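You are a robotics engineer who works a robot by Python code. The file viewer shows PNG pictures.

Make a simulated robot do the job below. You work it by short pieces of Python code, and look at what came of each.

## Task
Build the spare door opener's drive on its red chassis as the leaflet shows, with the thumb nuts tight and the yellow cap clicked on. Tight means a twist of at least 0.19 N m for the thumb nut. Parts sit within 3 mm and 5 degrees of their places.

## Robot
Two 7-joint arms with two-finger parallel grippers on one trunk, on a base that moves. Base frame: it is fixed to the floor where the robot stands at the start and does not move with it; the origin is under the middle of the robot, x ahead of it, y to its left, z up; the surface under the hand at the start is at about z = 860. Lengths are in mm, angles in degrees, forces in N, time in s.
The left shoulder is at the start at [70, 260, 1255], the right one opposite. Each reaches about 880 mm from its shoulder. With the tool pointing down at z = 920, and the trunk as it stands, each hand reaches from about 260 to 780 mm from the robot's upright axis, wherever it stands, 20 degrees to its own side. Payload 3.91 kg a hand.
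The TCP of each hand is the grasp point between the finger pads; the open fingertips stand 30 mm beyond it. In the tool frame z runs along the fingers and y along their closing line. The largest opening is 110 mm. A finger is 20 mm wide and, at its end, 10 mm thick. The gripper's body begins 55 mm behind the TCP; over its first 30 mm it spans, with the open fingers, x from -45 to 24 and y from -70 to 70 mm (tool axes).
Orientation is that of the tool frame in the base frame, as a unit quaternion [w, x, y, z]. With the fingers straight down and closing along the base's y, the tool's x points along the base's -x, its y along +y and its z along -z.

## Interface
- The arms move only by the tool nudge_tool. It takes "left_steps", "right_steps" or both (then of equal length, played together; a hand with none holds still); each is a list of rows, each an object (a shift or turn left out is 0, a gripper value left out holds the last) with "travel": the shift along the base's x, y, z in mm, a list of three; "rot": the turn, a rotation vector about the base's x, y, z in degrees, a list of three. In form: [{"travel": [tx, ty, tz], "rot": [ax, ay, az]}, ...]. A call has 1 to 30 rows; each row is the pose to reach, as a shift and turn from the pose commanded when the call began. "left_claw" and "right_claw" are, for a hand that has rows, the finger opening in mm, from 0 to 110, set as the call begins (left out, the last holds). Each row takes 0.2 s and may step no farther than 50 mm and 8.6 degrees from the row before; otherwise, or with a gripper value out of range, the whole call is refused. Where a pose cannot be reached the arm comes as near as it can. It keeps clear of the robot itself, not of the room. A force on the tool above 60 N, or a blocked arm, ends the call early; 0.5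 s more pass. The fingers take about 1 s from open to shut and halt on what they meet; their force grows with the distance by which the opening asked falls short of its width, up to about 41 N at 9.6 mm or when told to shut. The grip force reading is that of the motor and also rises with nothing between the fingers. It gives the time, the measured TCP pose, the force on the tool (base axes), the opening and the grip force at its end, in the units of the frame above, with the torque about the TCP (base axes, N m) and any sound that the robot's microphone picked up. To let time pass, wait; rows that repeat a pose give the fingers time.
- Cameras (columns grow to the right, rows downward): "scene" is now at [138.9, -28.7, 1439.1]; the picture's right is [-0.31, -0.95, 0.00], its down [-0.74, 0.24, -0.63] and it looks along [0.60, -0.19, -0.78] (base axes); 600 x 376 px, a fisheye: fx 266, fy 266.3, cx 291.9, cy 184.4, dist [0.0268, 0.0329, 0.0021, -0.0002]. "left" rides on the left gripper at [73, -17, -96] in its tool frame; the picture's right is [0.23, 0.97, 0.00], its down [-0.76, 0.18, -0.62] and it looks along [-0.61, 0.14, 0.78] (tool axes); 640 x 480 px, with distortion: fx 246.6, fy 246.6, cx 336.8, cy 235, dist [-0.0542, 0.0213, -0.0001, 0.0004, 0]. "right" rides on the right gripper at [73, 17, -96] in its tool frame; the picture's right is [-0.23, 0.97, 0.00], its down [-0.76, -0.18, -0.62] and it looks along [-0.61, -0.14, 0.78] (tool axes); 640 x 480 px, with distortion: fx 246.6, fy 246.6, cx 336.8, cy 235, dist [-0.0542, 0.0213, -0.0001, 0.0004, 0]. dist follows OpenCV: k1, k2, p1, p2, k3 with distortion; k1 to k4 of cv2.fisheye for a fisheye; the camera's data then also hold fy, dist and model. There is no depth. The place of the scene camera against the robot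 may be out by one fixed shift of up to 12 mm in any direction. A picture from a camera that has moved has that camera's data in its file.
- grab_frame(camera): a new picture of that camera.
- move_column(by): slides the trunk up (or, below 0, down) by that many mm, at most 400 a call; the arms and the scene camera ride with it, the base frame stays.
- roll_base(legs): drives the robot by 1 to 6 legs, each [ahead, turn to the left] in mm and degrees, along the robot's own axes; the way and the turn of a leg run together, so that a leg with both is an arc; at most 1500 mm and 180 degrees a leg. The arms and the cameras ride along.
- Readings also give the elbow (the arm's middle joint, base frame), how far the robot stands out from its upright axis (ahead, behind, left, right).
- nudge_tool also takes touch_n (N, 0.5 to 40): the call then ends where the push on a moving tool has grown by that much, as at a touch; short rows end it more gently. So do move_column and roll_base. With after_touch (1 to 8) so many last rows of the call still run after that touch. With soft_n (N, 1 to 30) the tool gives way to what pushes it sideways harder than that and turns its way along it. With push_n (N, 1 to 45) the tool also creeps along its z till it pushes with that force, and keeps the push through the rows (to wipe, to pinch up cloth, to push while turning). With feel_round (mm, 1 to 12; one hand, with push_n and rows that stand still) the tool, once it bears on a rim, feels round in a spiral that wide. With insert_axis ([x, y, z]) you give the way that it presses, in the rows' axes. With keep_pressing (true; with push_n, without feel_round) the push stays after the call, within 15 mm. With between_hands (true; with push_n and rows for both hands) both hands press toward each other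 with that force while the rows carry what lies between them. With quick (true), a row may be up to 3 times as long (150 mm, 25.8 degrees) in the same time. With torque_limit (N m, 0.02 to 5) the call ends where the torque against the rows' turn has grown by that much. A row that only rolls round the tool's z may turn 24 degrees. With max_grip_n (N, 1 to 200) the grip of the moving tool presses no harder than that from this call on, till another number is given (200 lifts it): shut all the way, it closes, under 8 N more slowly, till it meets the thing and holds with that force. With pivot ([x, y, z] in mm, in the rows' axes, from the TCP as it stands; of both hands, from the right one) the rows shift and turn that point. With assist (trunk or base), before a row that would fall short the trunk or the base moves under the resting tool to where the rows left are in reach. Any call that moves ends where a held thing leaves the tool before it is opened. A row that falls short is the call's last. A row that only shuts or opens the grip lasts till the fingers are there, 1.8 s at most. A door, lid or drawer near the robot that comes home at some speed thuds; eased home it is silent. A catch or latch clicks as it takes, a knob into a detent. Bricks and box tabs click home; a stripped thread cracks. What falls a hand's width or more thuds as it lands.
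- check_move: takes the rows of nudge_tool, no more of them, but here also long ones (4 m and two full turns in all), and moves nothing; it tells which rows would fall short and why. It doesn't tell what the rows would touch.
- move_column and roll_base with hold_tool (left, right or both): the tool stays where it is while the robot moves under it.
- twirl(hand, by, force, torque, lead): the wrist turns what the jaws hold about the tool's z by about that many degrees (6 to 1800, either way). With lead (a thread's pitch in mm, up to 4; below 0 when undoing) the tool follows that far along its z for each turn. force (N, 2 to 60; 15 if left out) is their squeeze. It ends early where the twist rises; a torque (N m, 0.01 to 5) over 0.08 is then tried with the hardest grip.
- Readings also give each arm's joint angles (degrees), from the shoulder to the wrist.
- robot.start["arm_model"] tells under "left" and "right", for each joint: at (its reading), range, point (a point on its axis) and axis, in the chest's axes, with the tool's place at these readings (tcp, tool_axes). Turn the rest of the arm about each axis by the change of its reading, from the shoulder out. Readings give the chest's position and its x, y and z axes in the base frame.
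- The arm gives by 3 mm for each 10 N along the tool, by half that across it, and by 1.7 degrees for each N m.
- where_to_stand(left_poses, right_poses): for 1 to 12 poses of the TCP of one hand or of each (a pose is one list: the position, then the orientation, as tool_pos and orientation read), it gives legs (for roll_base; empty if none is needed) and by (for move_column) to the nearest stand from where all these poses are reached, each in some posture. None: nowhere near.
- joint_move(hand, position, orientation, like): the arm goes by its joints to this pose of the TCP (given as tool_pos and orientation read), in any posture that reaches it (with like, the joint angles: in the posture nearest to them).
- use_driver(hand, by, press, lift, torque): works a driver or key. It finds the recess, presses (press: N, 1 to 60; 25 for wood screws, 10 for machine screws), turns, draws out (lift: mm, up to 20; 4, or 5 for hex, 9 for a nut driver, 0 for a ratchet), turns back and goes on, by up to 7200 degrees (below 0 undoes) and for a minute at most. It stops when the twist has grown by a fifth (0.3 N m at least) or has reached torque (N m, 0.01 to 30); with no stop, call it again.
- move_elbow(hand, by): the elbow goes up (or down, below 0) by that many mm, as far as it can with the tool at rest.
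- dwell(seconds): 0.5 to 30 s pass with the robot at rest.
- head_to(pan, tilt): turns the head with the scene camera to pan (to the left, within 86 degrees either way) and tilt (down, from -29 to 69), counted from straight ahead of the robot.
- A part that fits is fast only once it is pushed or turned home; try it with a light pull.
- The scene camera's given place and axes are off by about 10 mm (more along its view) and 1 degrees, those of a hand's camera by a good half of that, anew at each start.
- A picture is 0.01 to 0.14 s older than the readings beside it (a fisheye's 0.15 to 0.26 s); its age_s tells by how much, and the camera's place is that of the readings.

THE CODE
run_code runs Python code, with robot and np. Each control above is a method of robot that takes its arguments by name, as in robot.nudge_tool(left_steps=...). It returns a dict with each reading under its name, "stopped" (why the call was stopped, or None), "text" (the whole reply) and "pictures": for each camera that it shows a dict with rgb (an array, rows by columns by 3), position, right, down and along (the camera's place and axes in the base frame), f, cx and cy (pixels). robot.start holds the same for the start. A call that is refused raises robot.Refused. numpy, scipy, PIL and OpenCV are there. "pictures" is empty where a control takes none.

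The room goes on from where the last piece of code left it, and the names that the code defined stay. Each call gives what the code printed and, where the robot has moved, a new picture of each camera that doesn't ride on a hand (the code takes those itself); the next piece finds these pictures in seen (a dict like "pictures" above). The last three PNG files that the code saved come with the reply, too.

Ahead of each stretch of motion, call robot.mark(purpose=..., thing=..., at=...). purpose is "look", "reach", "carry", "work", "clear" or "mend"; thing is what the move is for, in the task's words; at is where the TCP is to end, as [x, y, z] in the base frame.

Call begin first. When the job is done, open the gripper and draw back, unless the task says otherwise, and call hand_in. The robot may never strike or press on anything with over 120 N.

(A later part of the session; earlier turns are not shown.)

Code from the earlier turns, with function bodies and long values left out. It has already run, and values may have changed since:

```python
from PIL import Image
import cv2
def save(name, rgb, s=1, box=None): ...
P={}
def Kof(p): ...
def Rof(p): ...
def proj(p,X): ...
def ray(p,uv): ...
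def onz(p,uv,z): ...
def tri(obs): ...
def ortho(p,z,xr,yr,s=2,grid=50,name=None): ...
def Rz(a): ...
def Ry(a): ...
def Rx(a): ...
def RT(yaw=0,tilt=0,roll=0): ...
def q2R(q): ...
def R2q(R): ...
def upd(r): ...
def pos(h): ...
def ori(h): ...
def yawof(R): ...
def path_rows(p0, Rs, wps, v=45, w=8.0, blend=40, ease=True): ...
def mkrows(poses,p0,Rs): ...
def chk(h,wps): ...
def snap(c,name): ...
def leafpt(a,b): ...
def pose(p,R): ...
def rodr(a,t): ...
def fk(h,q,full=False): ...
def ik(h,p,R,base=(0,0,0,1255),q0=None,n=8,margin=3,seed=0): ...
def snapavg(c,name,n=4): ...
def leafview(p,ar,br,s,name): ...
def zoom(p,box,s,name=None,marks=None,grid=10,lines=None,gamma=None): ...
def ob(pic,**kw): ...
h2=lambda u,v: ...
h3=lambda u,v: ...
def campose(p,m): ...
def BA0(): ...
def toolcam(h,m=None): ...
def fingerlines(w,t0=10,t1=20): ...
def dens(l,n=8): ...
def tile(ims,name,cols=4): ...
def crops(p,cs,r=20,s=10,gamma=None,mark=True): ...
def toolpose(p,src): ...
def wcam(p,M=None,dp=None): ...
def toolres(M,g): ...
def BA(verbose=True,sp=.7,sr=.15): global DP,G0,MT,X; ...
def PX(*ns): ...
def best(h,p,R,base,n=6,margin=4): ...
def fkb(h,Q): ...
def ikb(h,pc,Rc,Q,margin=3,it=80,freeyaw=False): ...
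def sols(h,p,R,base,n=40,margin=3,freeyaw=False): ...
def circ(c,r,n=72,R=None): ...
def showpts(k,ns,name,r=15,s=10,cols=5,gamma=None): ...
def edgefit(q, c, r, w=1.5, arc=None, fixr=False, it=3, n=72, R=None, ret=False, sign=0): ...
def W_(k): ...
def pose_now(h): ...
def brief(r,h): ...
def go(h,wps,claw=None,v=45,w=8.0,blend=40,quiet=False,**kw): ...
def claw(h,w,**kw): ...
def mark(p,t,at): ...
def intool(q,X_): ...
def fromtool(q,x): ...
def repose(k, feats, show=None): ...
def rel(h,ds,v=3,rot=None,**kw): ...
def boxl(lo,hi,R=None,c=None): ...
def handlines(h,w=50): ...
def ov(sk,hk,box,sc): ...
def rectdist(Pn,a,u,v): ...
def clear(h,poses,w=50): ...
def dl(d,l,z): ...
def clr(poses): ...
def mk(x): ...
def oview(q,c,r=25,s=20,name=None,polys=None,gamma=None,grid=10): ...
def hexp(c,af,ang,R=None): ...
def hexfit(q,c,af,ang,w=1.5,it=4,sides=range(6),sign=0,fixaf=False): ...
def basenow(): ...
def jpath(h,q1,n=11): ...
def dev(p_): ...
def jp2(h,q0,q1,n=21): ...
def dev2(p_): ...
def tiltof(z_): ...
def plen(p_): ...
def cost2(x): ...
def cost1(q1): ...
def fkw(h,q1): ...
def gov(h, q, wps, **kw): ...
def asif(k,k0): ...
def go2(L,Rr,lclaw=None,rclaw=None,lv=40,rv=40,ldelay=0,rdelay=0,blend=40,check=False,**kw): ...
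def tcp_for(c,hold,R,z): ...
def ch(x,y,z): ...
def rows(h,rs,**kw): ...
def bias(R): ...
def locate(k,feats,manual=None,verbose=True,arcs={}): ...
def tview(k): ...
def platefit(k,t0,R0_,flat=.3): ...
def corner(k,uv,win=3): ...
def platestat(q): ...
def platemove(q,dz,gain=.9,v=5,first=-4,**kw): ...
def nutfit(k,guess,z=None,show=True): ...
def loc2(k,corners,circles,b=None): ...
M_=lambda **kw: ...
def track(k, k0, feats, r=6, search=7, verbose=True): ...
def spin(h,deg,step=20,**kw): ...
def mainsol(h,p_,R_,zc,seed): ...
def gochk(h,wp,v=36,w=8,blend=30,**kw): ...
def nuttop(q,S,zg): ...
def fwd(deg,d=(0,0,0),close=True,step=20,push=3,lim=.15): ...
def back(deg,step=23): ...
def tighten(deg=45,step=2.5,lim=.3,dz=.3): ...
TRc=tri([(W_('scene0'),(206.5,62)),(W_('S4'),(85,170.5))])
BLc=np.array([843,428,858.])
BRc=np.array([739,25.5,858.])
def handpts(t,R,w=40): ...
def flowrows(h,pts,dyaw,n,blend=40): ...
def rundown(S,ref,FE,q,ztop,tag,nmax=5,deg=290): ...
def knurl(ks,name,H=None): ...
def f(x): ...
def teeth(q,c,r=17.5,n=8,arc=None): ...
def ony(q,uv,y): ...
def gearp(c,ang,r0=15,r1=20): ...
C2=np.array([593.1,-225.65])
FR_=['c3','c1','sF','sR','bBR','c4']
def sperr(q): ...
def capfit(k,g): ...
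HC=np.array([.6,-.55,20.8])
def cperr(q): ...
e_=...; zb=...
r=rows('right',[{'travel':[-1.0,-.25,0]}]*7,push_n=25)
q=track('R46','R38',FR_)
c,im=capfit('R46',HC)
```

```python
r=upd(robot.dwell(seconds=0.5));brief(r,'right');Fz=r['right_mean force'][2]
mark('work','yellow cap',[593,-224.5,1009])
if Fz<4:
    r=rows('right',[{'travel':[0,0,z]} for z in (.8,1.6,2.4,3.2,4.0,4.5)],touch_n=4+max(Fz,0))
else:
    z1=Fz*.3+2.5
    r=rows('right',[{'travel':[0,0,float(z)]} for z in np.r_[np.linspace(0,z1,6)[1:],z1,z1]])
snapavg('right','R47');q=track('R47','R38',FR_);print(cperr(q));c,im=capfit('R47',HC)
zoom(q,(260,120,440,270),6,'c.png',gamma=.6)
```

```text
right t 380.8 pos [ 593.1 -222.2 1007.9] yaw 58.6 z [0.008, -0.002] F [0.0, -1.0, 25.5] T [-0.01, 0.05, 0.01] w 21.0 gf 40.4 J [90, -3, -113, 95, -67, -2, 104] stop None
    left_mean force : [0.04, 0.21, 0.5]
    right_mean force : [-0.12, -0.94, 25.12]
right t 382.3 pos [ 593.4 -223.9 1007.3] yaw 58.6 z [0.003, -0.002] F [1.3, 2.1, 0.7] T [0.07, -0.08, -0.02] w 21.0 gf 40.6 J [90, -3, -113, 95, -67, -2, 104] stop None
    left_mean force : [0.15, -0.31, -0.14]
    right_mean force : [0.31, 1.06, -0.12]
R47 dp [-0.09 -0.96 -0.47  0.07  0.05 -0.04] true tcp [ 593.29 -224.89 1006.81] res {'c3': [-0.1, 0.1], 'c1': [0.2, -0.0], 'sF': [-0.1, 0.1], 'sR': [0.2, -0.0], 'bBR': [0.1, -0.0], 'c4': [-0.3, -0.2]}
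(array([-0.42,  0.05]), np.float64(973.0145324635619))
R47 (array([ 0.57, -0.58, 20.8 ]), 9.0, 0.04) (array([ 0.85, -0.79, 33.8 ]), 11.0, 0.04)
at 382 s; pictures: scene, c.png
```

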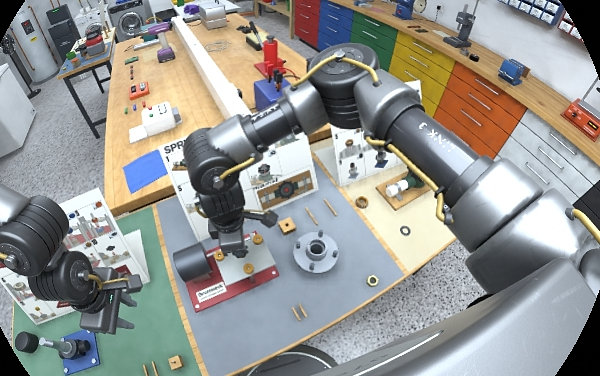

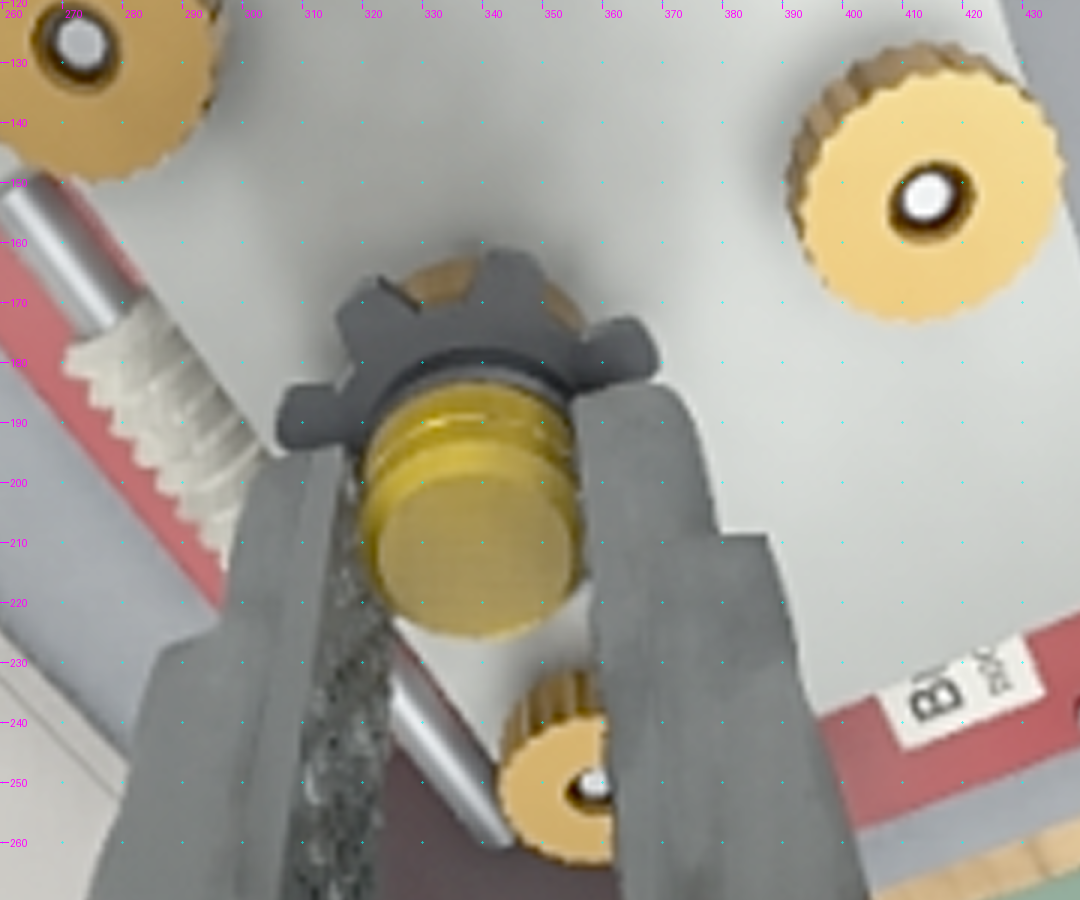

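```python
mark('work','yellow cap',[593,-224.5,1009])
r=rows('right',[{'travel':[0,0,z]} for z in (.7,1.4,2.1,2.8,3.5,4.2,4.9)],touch_n=4)
snapavg('right','R48');q=track('R48','R38',FR_);print(cperr(q));c,im=capfit('R48',HC)
zoom(q,(260,120,440,270),6,'c.png',gamma=.6)
```

```text
right t 384.0 pos [ 592.2 -224.4 1010. ] yaw 58.4 z [0.004, -0.002] F [2.3, 1.4, -2.4] T [0.06, -0.1, -0.01] w 21.0 gf 41.5 J [90, -3, -112, 95, -68, -2, 104] stop stopped in row 6 (right hand): the force on the tool changed by as much as was asked; the commanded pose now lies on the row's line, as far along as the tool got
    stopped in row 6 (right hand) : the force on the tool changed by as much as was asked; the commanded pose now lies on the row's line, as far along as the tool got
R48 dp [ 0.9  -0.59 -1.77  0.03 -0.01  0.02] true tcp [ 593.13 -224.97 1008.27] res {'c3': [0.0, 0.1], 'c1': [0.0, -0.0], 'sF': [0.0, -0.1], 'sR': [0.1, -0.1], 'bBR': [0.1, -0.0], 'c4': [-0.2, 0.0]}
(array([-0.34,  0.16]), np.float64(974.4696075689551))
R48 (array([ 0.57, -0.59, 20.8 ]), 9.0, 0.04) (array([ 0.84, -0.51, 33.8 ]), 11.0, 0.04)
at 384 s; pictures: scene, c.png
```

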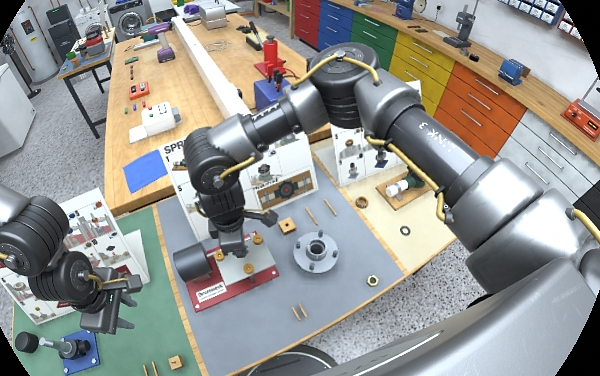

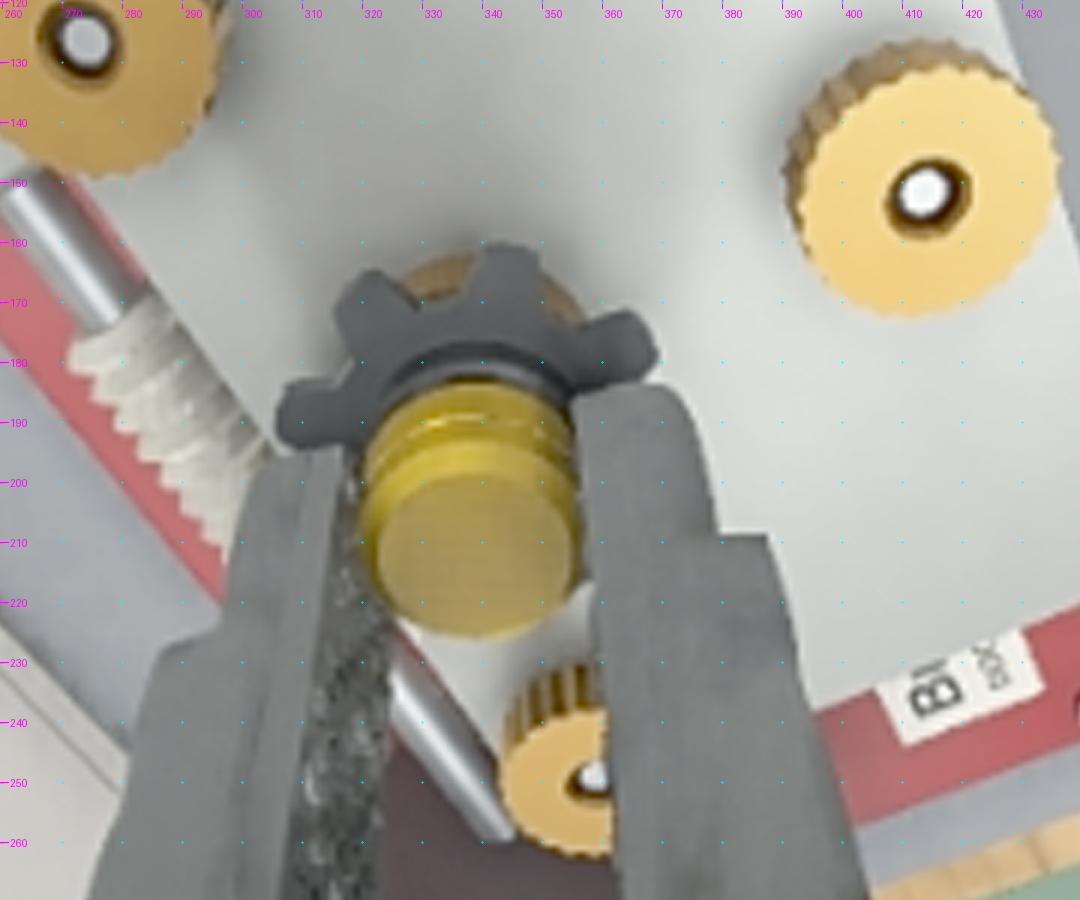

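```python
mark('work','yellow cap',[593,-224.7,1006.8])
r=rows('right',[{'travel':[0,0,-float(z)]} for z in np.arange(2,13.1,1.8)],touch_n=20)
print([(k,v) for k,v in r.items() if 'heard' in k])
snapavg('right','R49');q=track('R49','R38',FR_);print(cperr(q));c,im=capfit('R49',HC)
zoom(q,(260,120,440,270),6,'c.png',gamma=.6)
```

```text
right t 386.0 pos [ 592.6 -221.6 1007.7] yaw 58.6 z [-0.0, -0.001] F [0.7, -0.7, 0.1] T [-0.05, -0.04, 0.0] w 21.0 gf 40.9 J [90, -3, -112, 95, -68, -2, 104] stop stopped in row 7 (right hand): the force on the tool changed by as much as was asked; the commanded pose now lies on the row's line, as far along as the tool got
    stopped in row 7 (right hand) : the force on the tool changed by as much as was asked; the commanded pose now lies on the row's line, as far along as the tool got
[]
R49 dp [ 1.19 -3.13 -0.9  -0.02  0.02 -0.07] true tcp [ 593.77 -224.72 1006.84] res {'c3': [-0.0, 0.3], 'c1': [0.1, -0.0], 'sF': [0.1, -0.1], 'sR': [0.1, -0.0], 'bBR': [0.0, -0.2], 'c4': [-0.4, -0.1]}
(array([-0.81, -0.08]), np.float64(973.0411223838877))
R49 (array([ 0.56, -0.58, 20.8 ]), 9.0, 0.04) (array([ 0.81, -0.6 , 33.8 ]), 11.0, 0.05)
at 386 s; pictures: scene, c.png
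```

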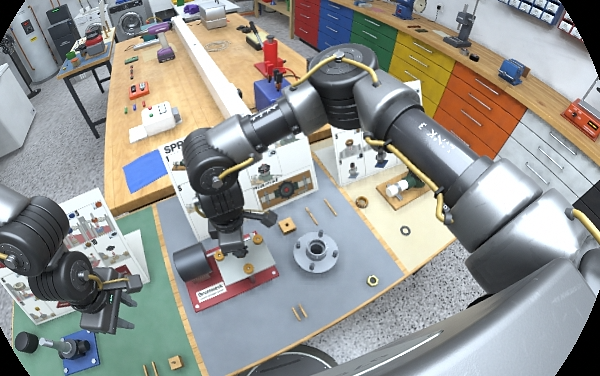

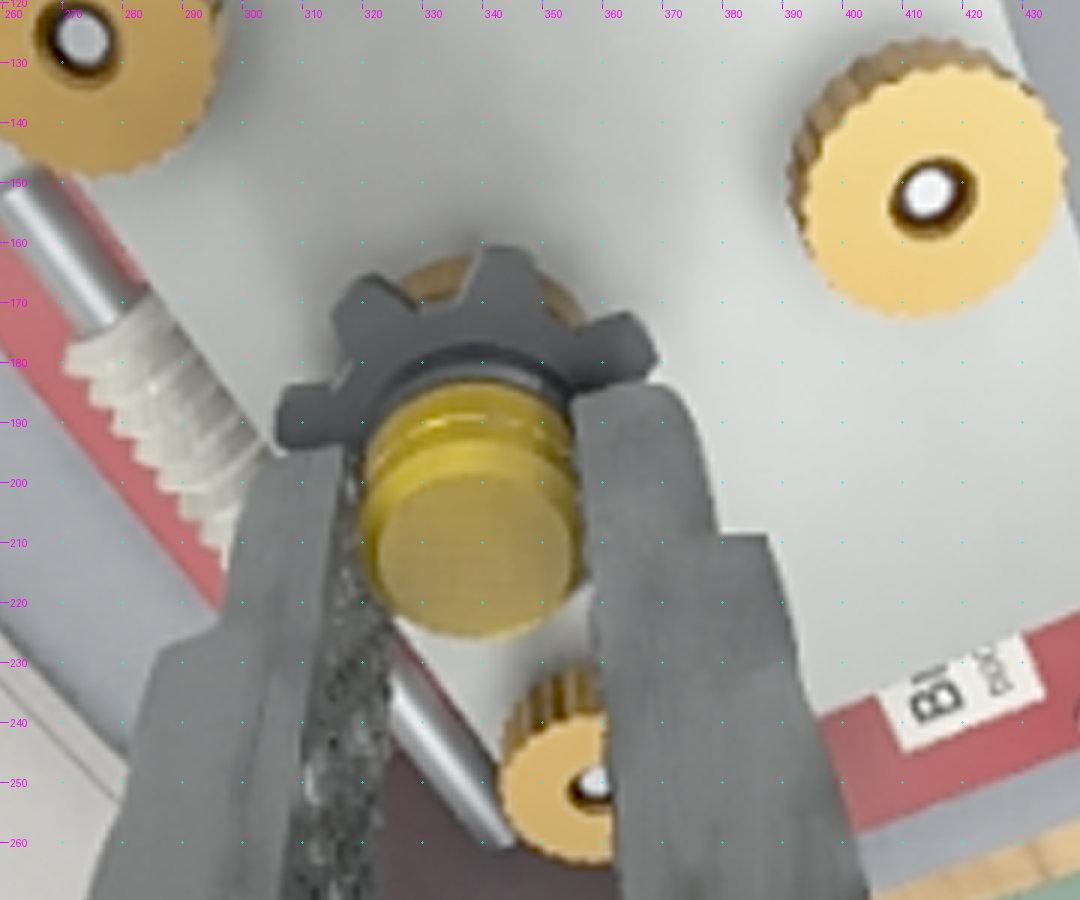

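```python
t,R=pose_now('right');done=False
for pk,Rp in (([478,-392,1035],RT(56,35)),([478,-392,1045],RT(56,25)),([500,-410,1050],RT(62,20)),([520,-430,1060],RT(65,0))):
    ps=[(t,R)]*2+path_rows(t,R,[(t+[0,0,42],R),(pk,Rp)],30,7,18);rs=mkrows(ps,t,R)
    rr=robot.check_move(right_steps=rs[1:]);print(pk,rr['text'])
    if 'every row is in reach' in rr:
        mark('clear','yellow cap',pk);r=rows('right',[{'travel':[0,0,0]}]+rs[2:],right_claw=85);done=True;break
if done:
    snapavg('right','R50',10);q=W_('R50');c=proj(q,[C2[0],C2[1],925]);zoom(q,(c[0]-110,c[1]-85,c[0]+110,c[1]+85),5.5,grid=0,gamma=.75).rotate(180).save('c.png')
    snapavg('scene','S9',10);zoom(W_('S9'),(160,190,400,330),5,'a.png',grid=0)
```

```text
[478, -392, 1035] every row is in reach
right t 389.4 pos [ 477.6 -394.4 1034.2] yaw 56.1 z [0.318, 0.475] F [0.3, -0.8, -0.3] T [0.01, 0.01, 0.0] w 85.1 gf 0.0 J [80, 56, -107, 125, -38, -8, 68] stop None
at 389 s; pictures: scene, c.png, a.png
```

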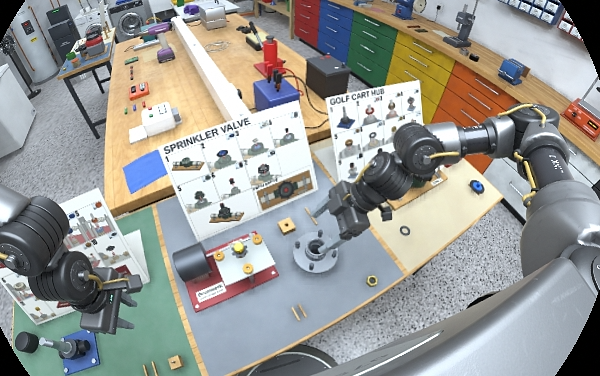

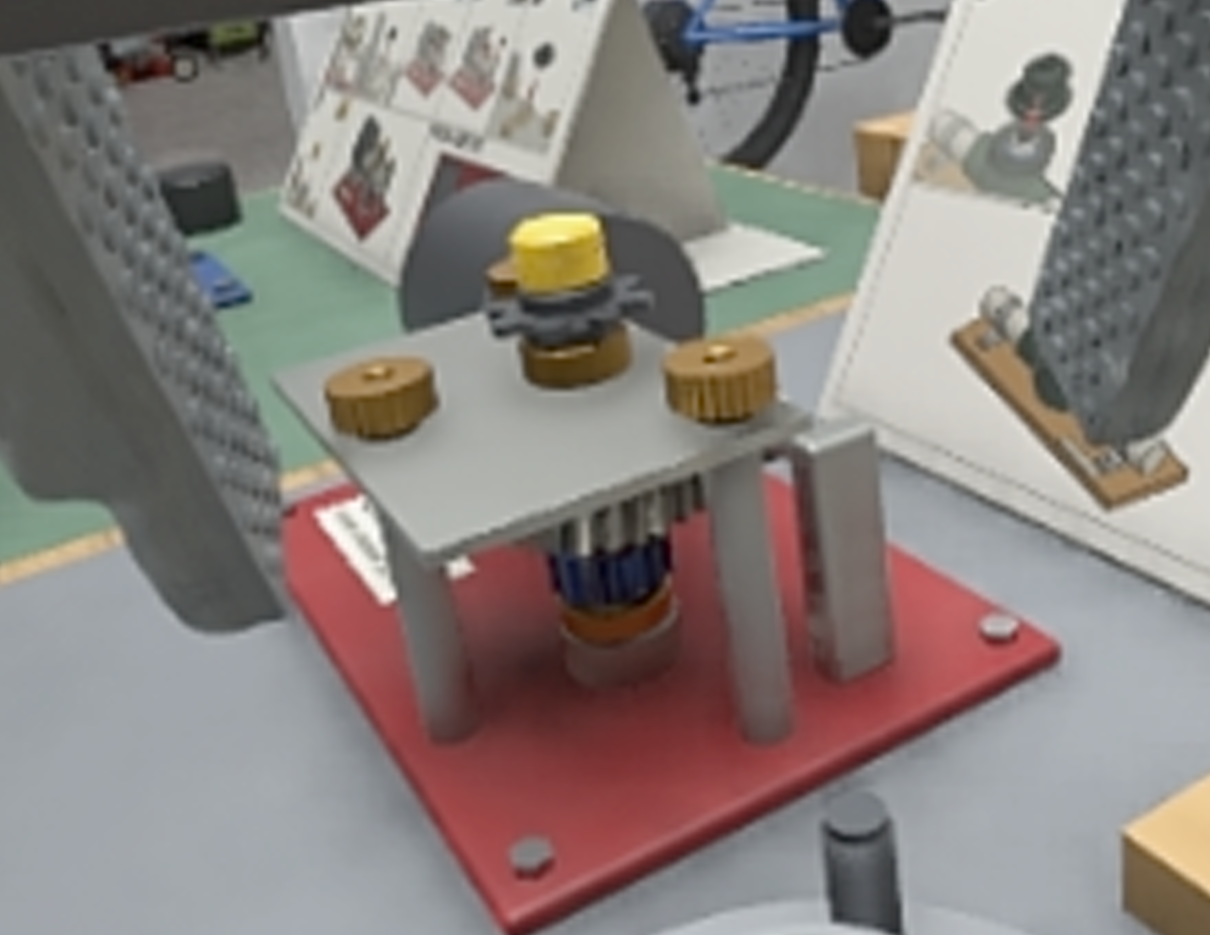

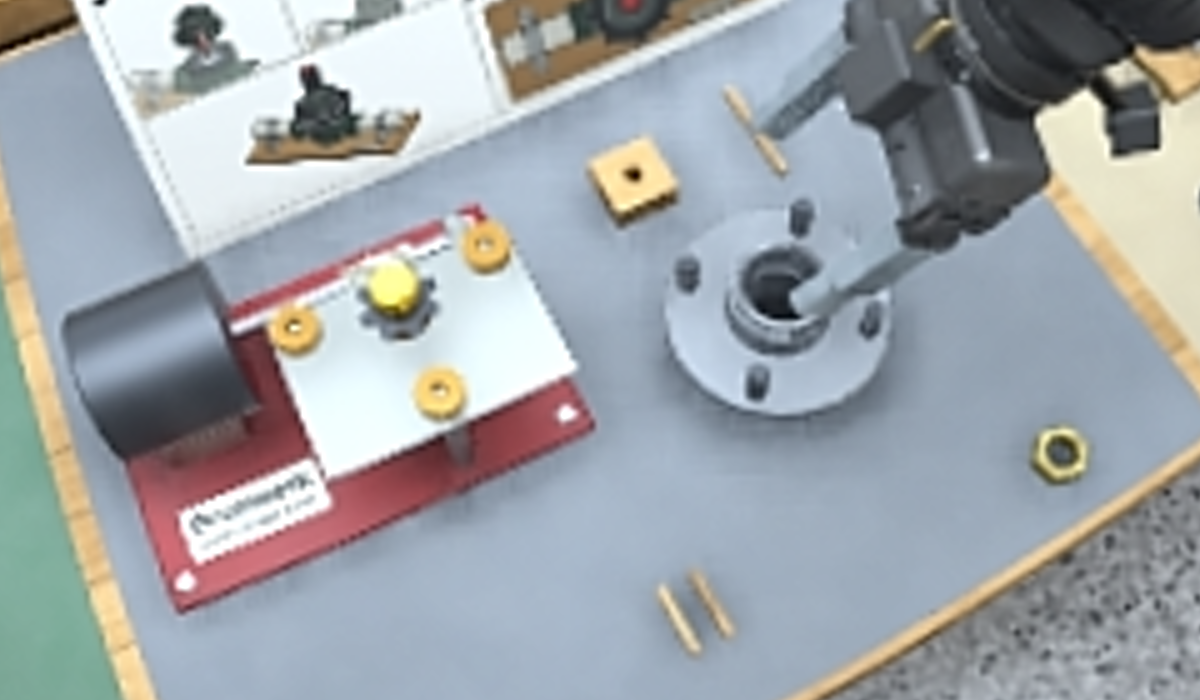

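```python
for k in ('leaf1','leaf2'): print(k,P[k]['cam'])
ims=[ortho(W_(k),862,(150,950),(-1050,550),.8,100) for k in ('scene0','S9')]
tile(ims,'a.png',1)
q=W_('R50')
best=[]
mid=(BLc+BRc)/2+(TRc[0]-BRc)/2
def lv(k,s=3):
    q=W_(k);u=(BRc-BLc);Lw=np.linalg.norm(u);u/=Lw;v=TRc[0]-BRc;v-=u*(v@u);Lh=np.linalg.norm(v);v/=Lh
    A_,B_=np.meshgrid(np.arange(0,Lw,1/s),np.arange(Lh,0,-1/s));uv=proj(q,BLc+A_[...,None]*u+B_[...,None]*v).astype(np.float32)
    return Image.fromarray(cv2.remap(q['rgb'],uv[...,0],uv[...,1],cv2.INTER_CUBIC))
lv('L2').save('b.png');lv('L1').save('c.png')
```

```text
leaf1 left
leaf2 left
at 389 s; pictures: a.png, b.png, c.png
```

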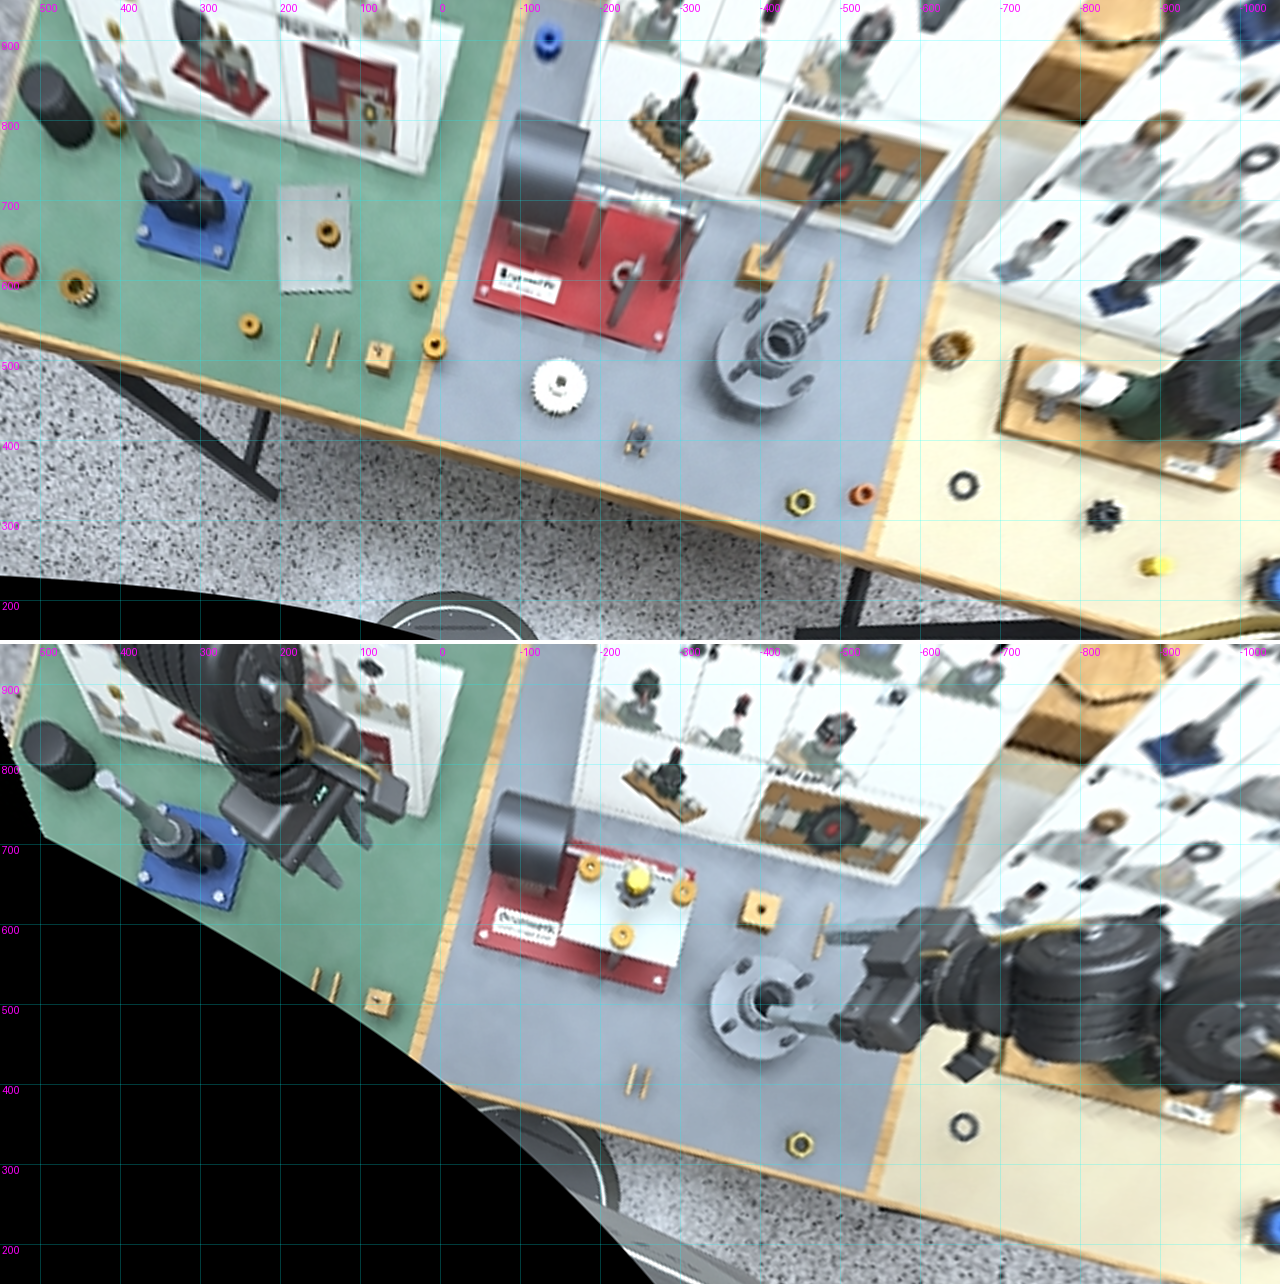

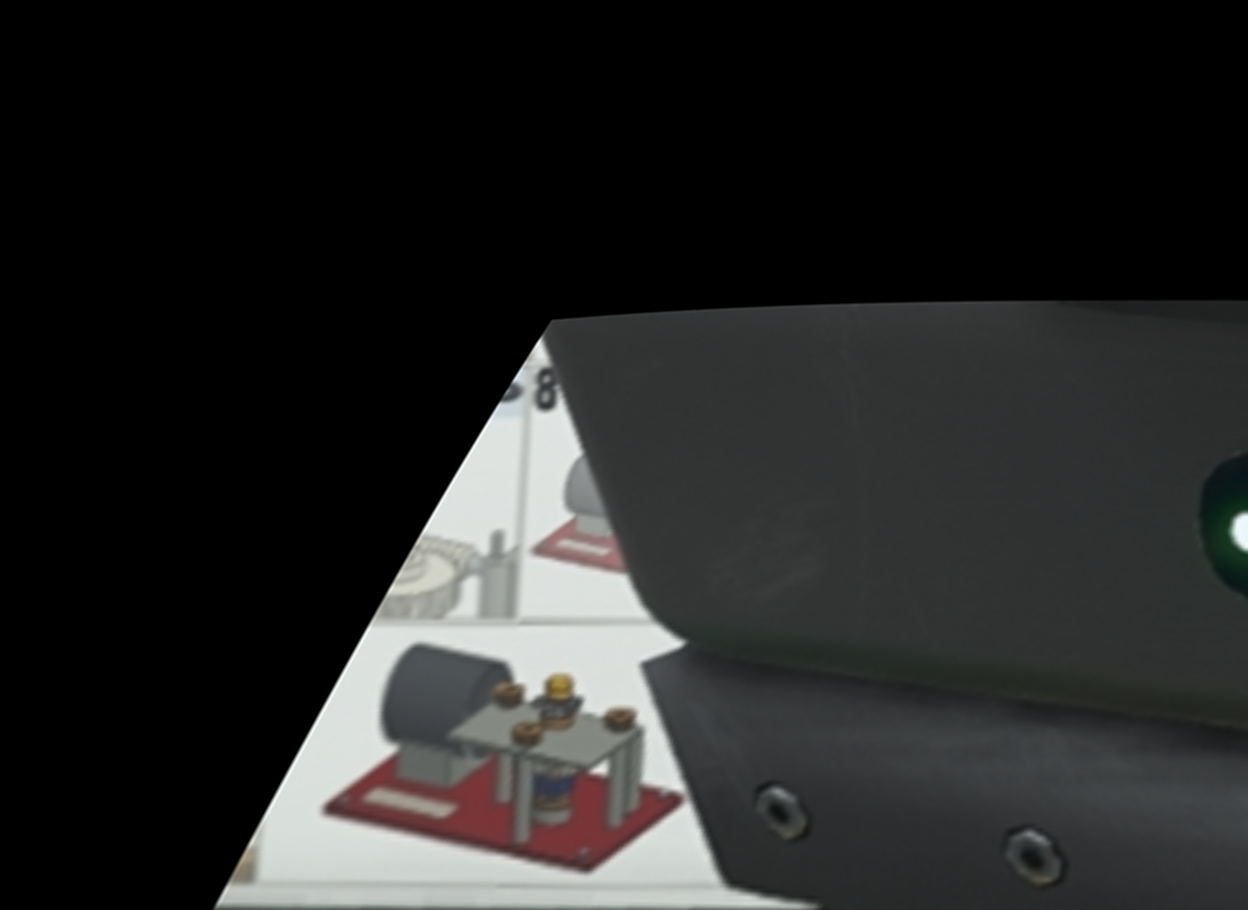

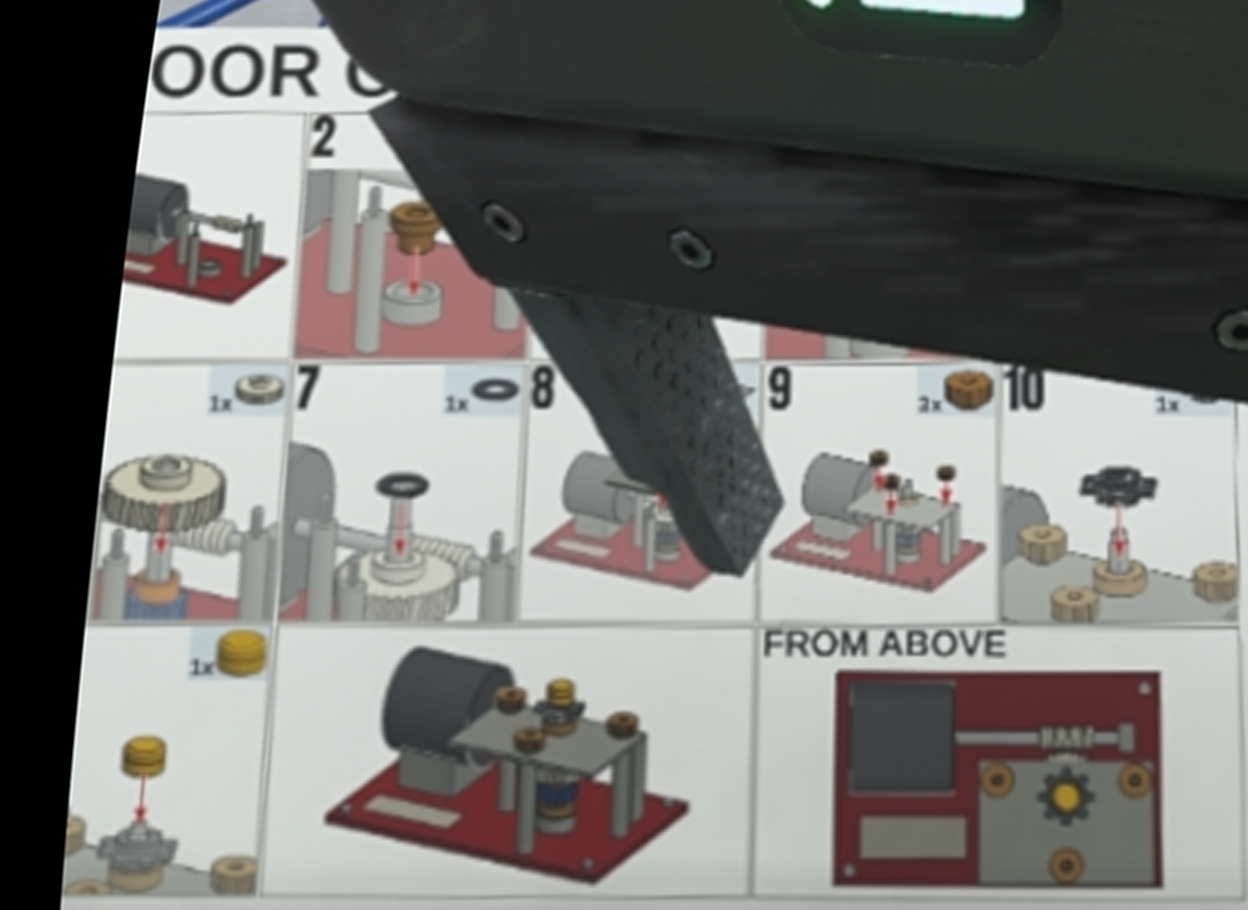

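Request:
hand_in()

```text
Handed in.
```

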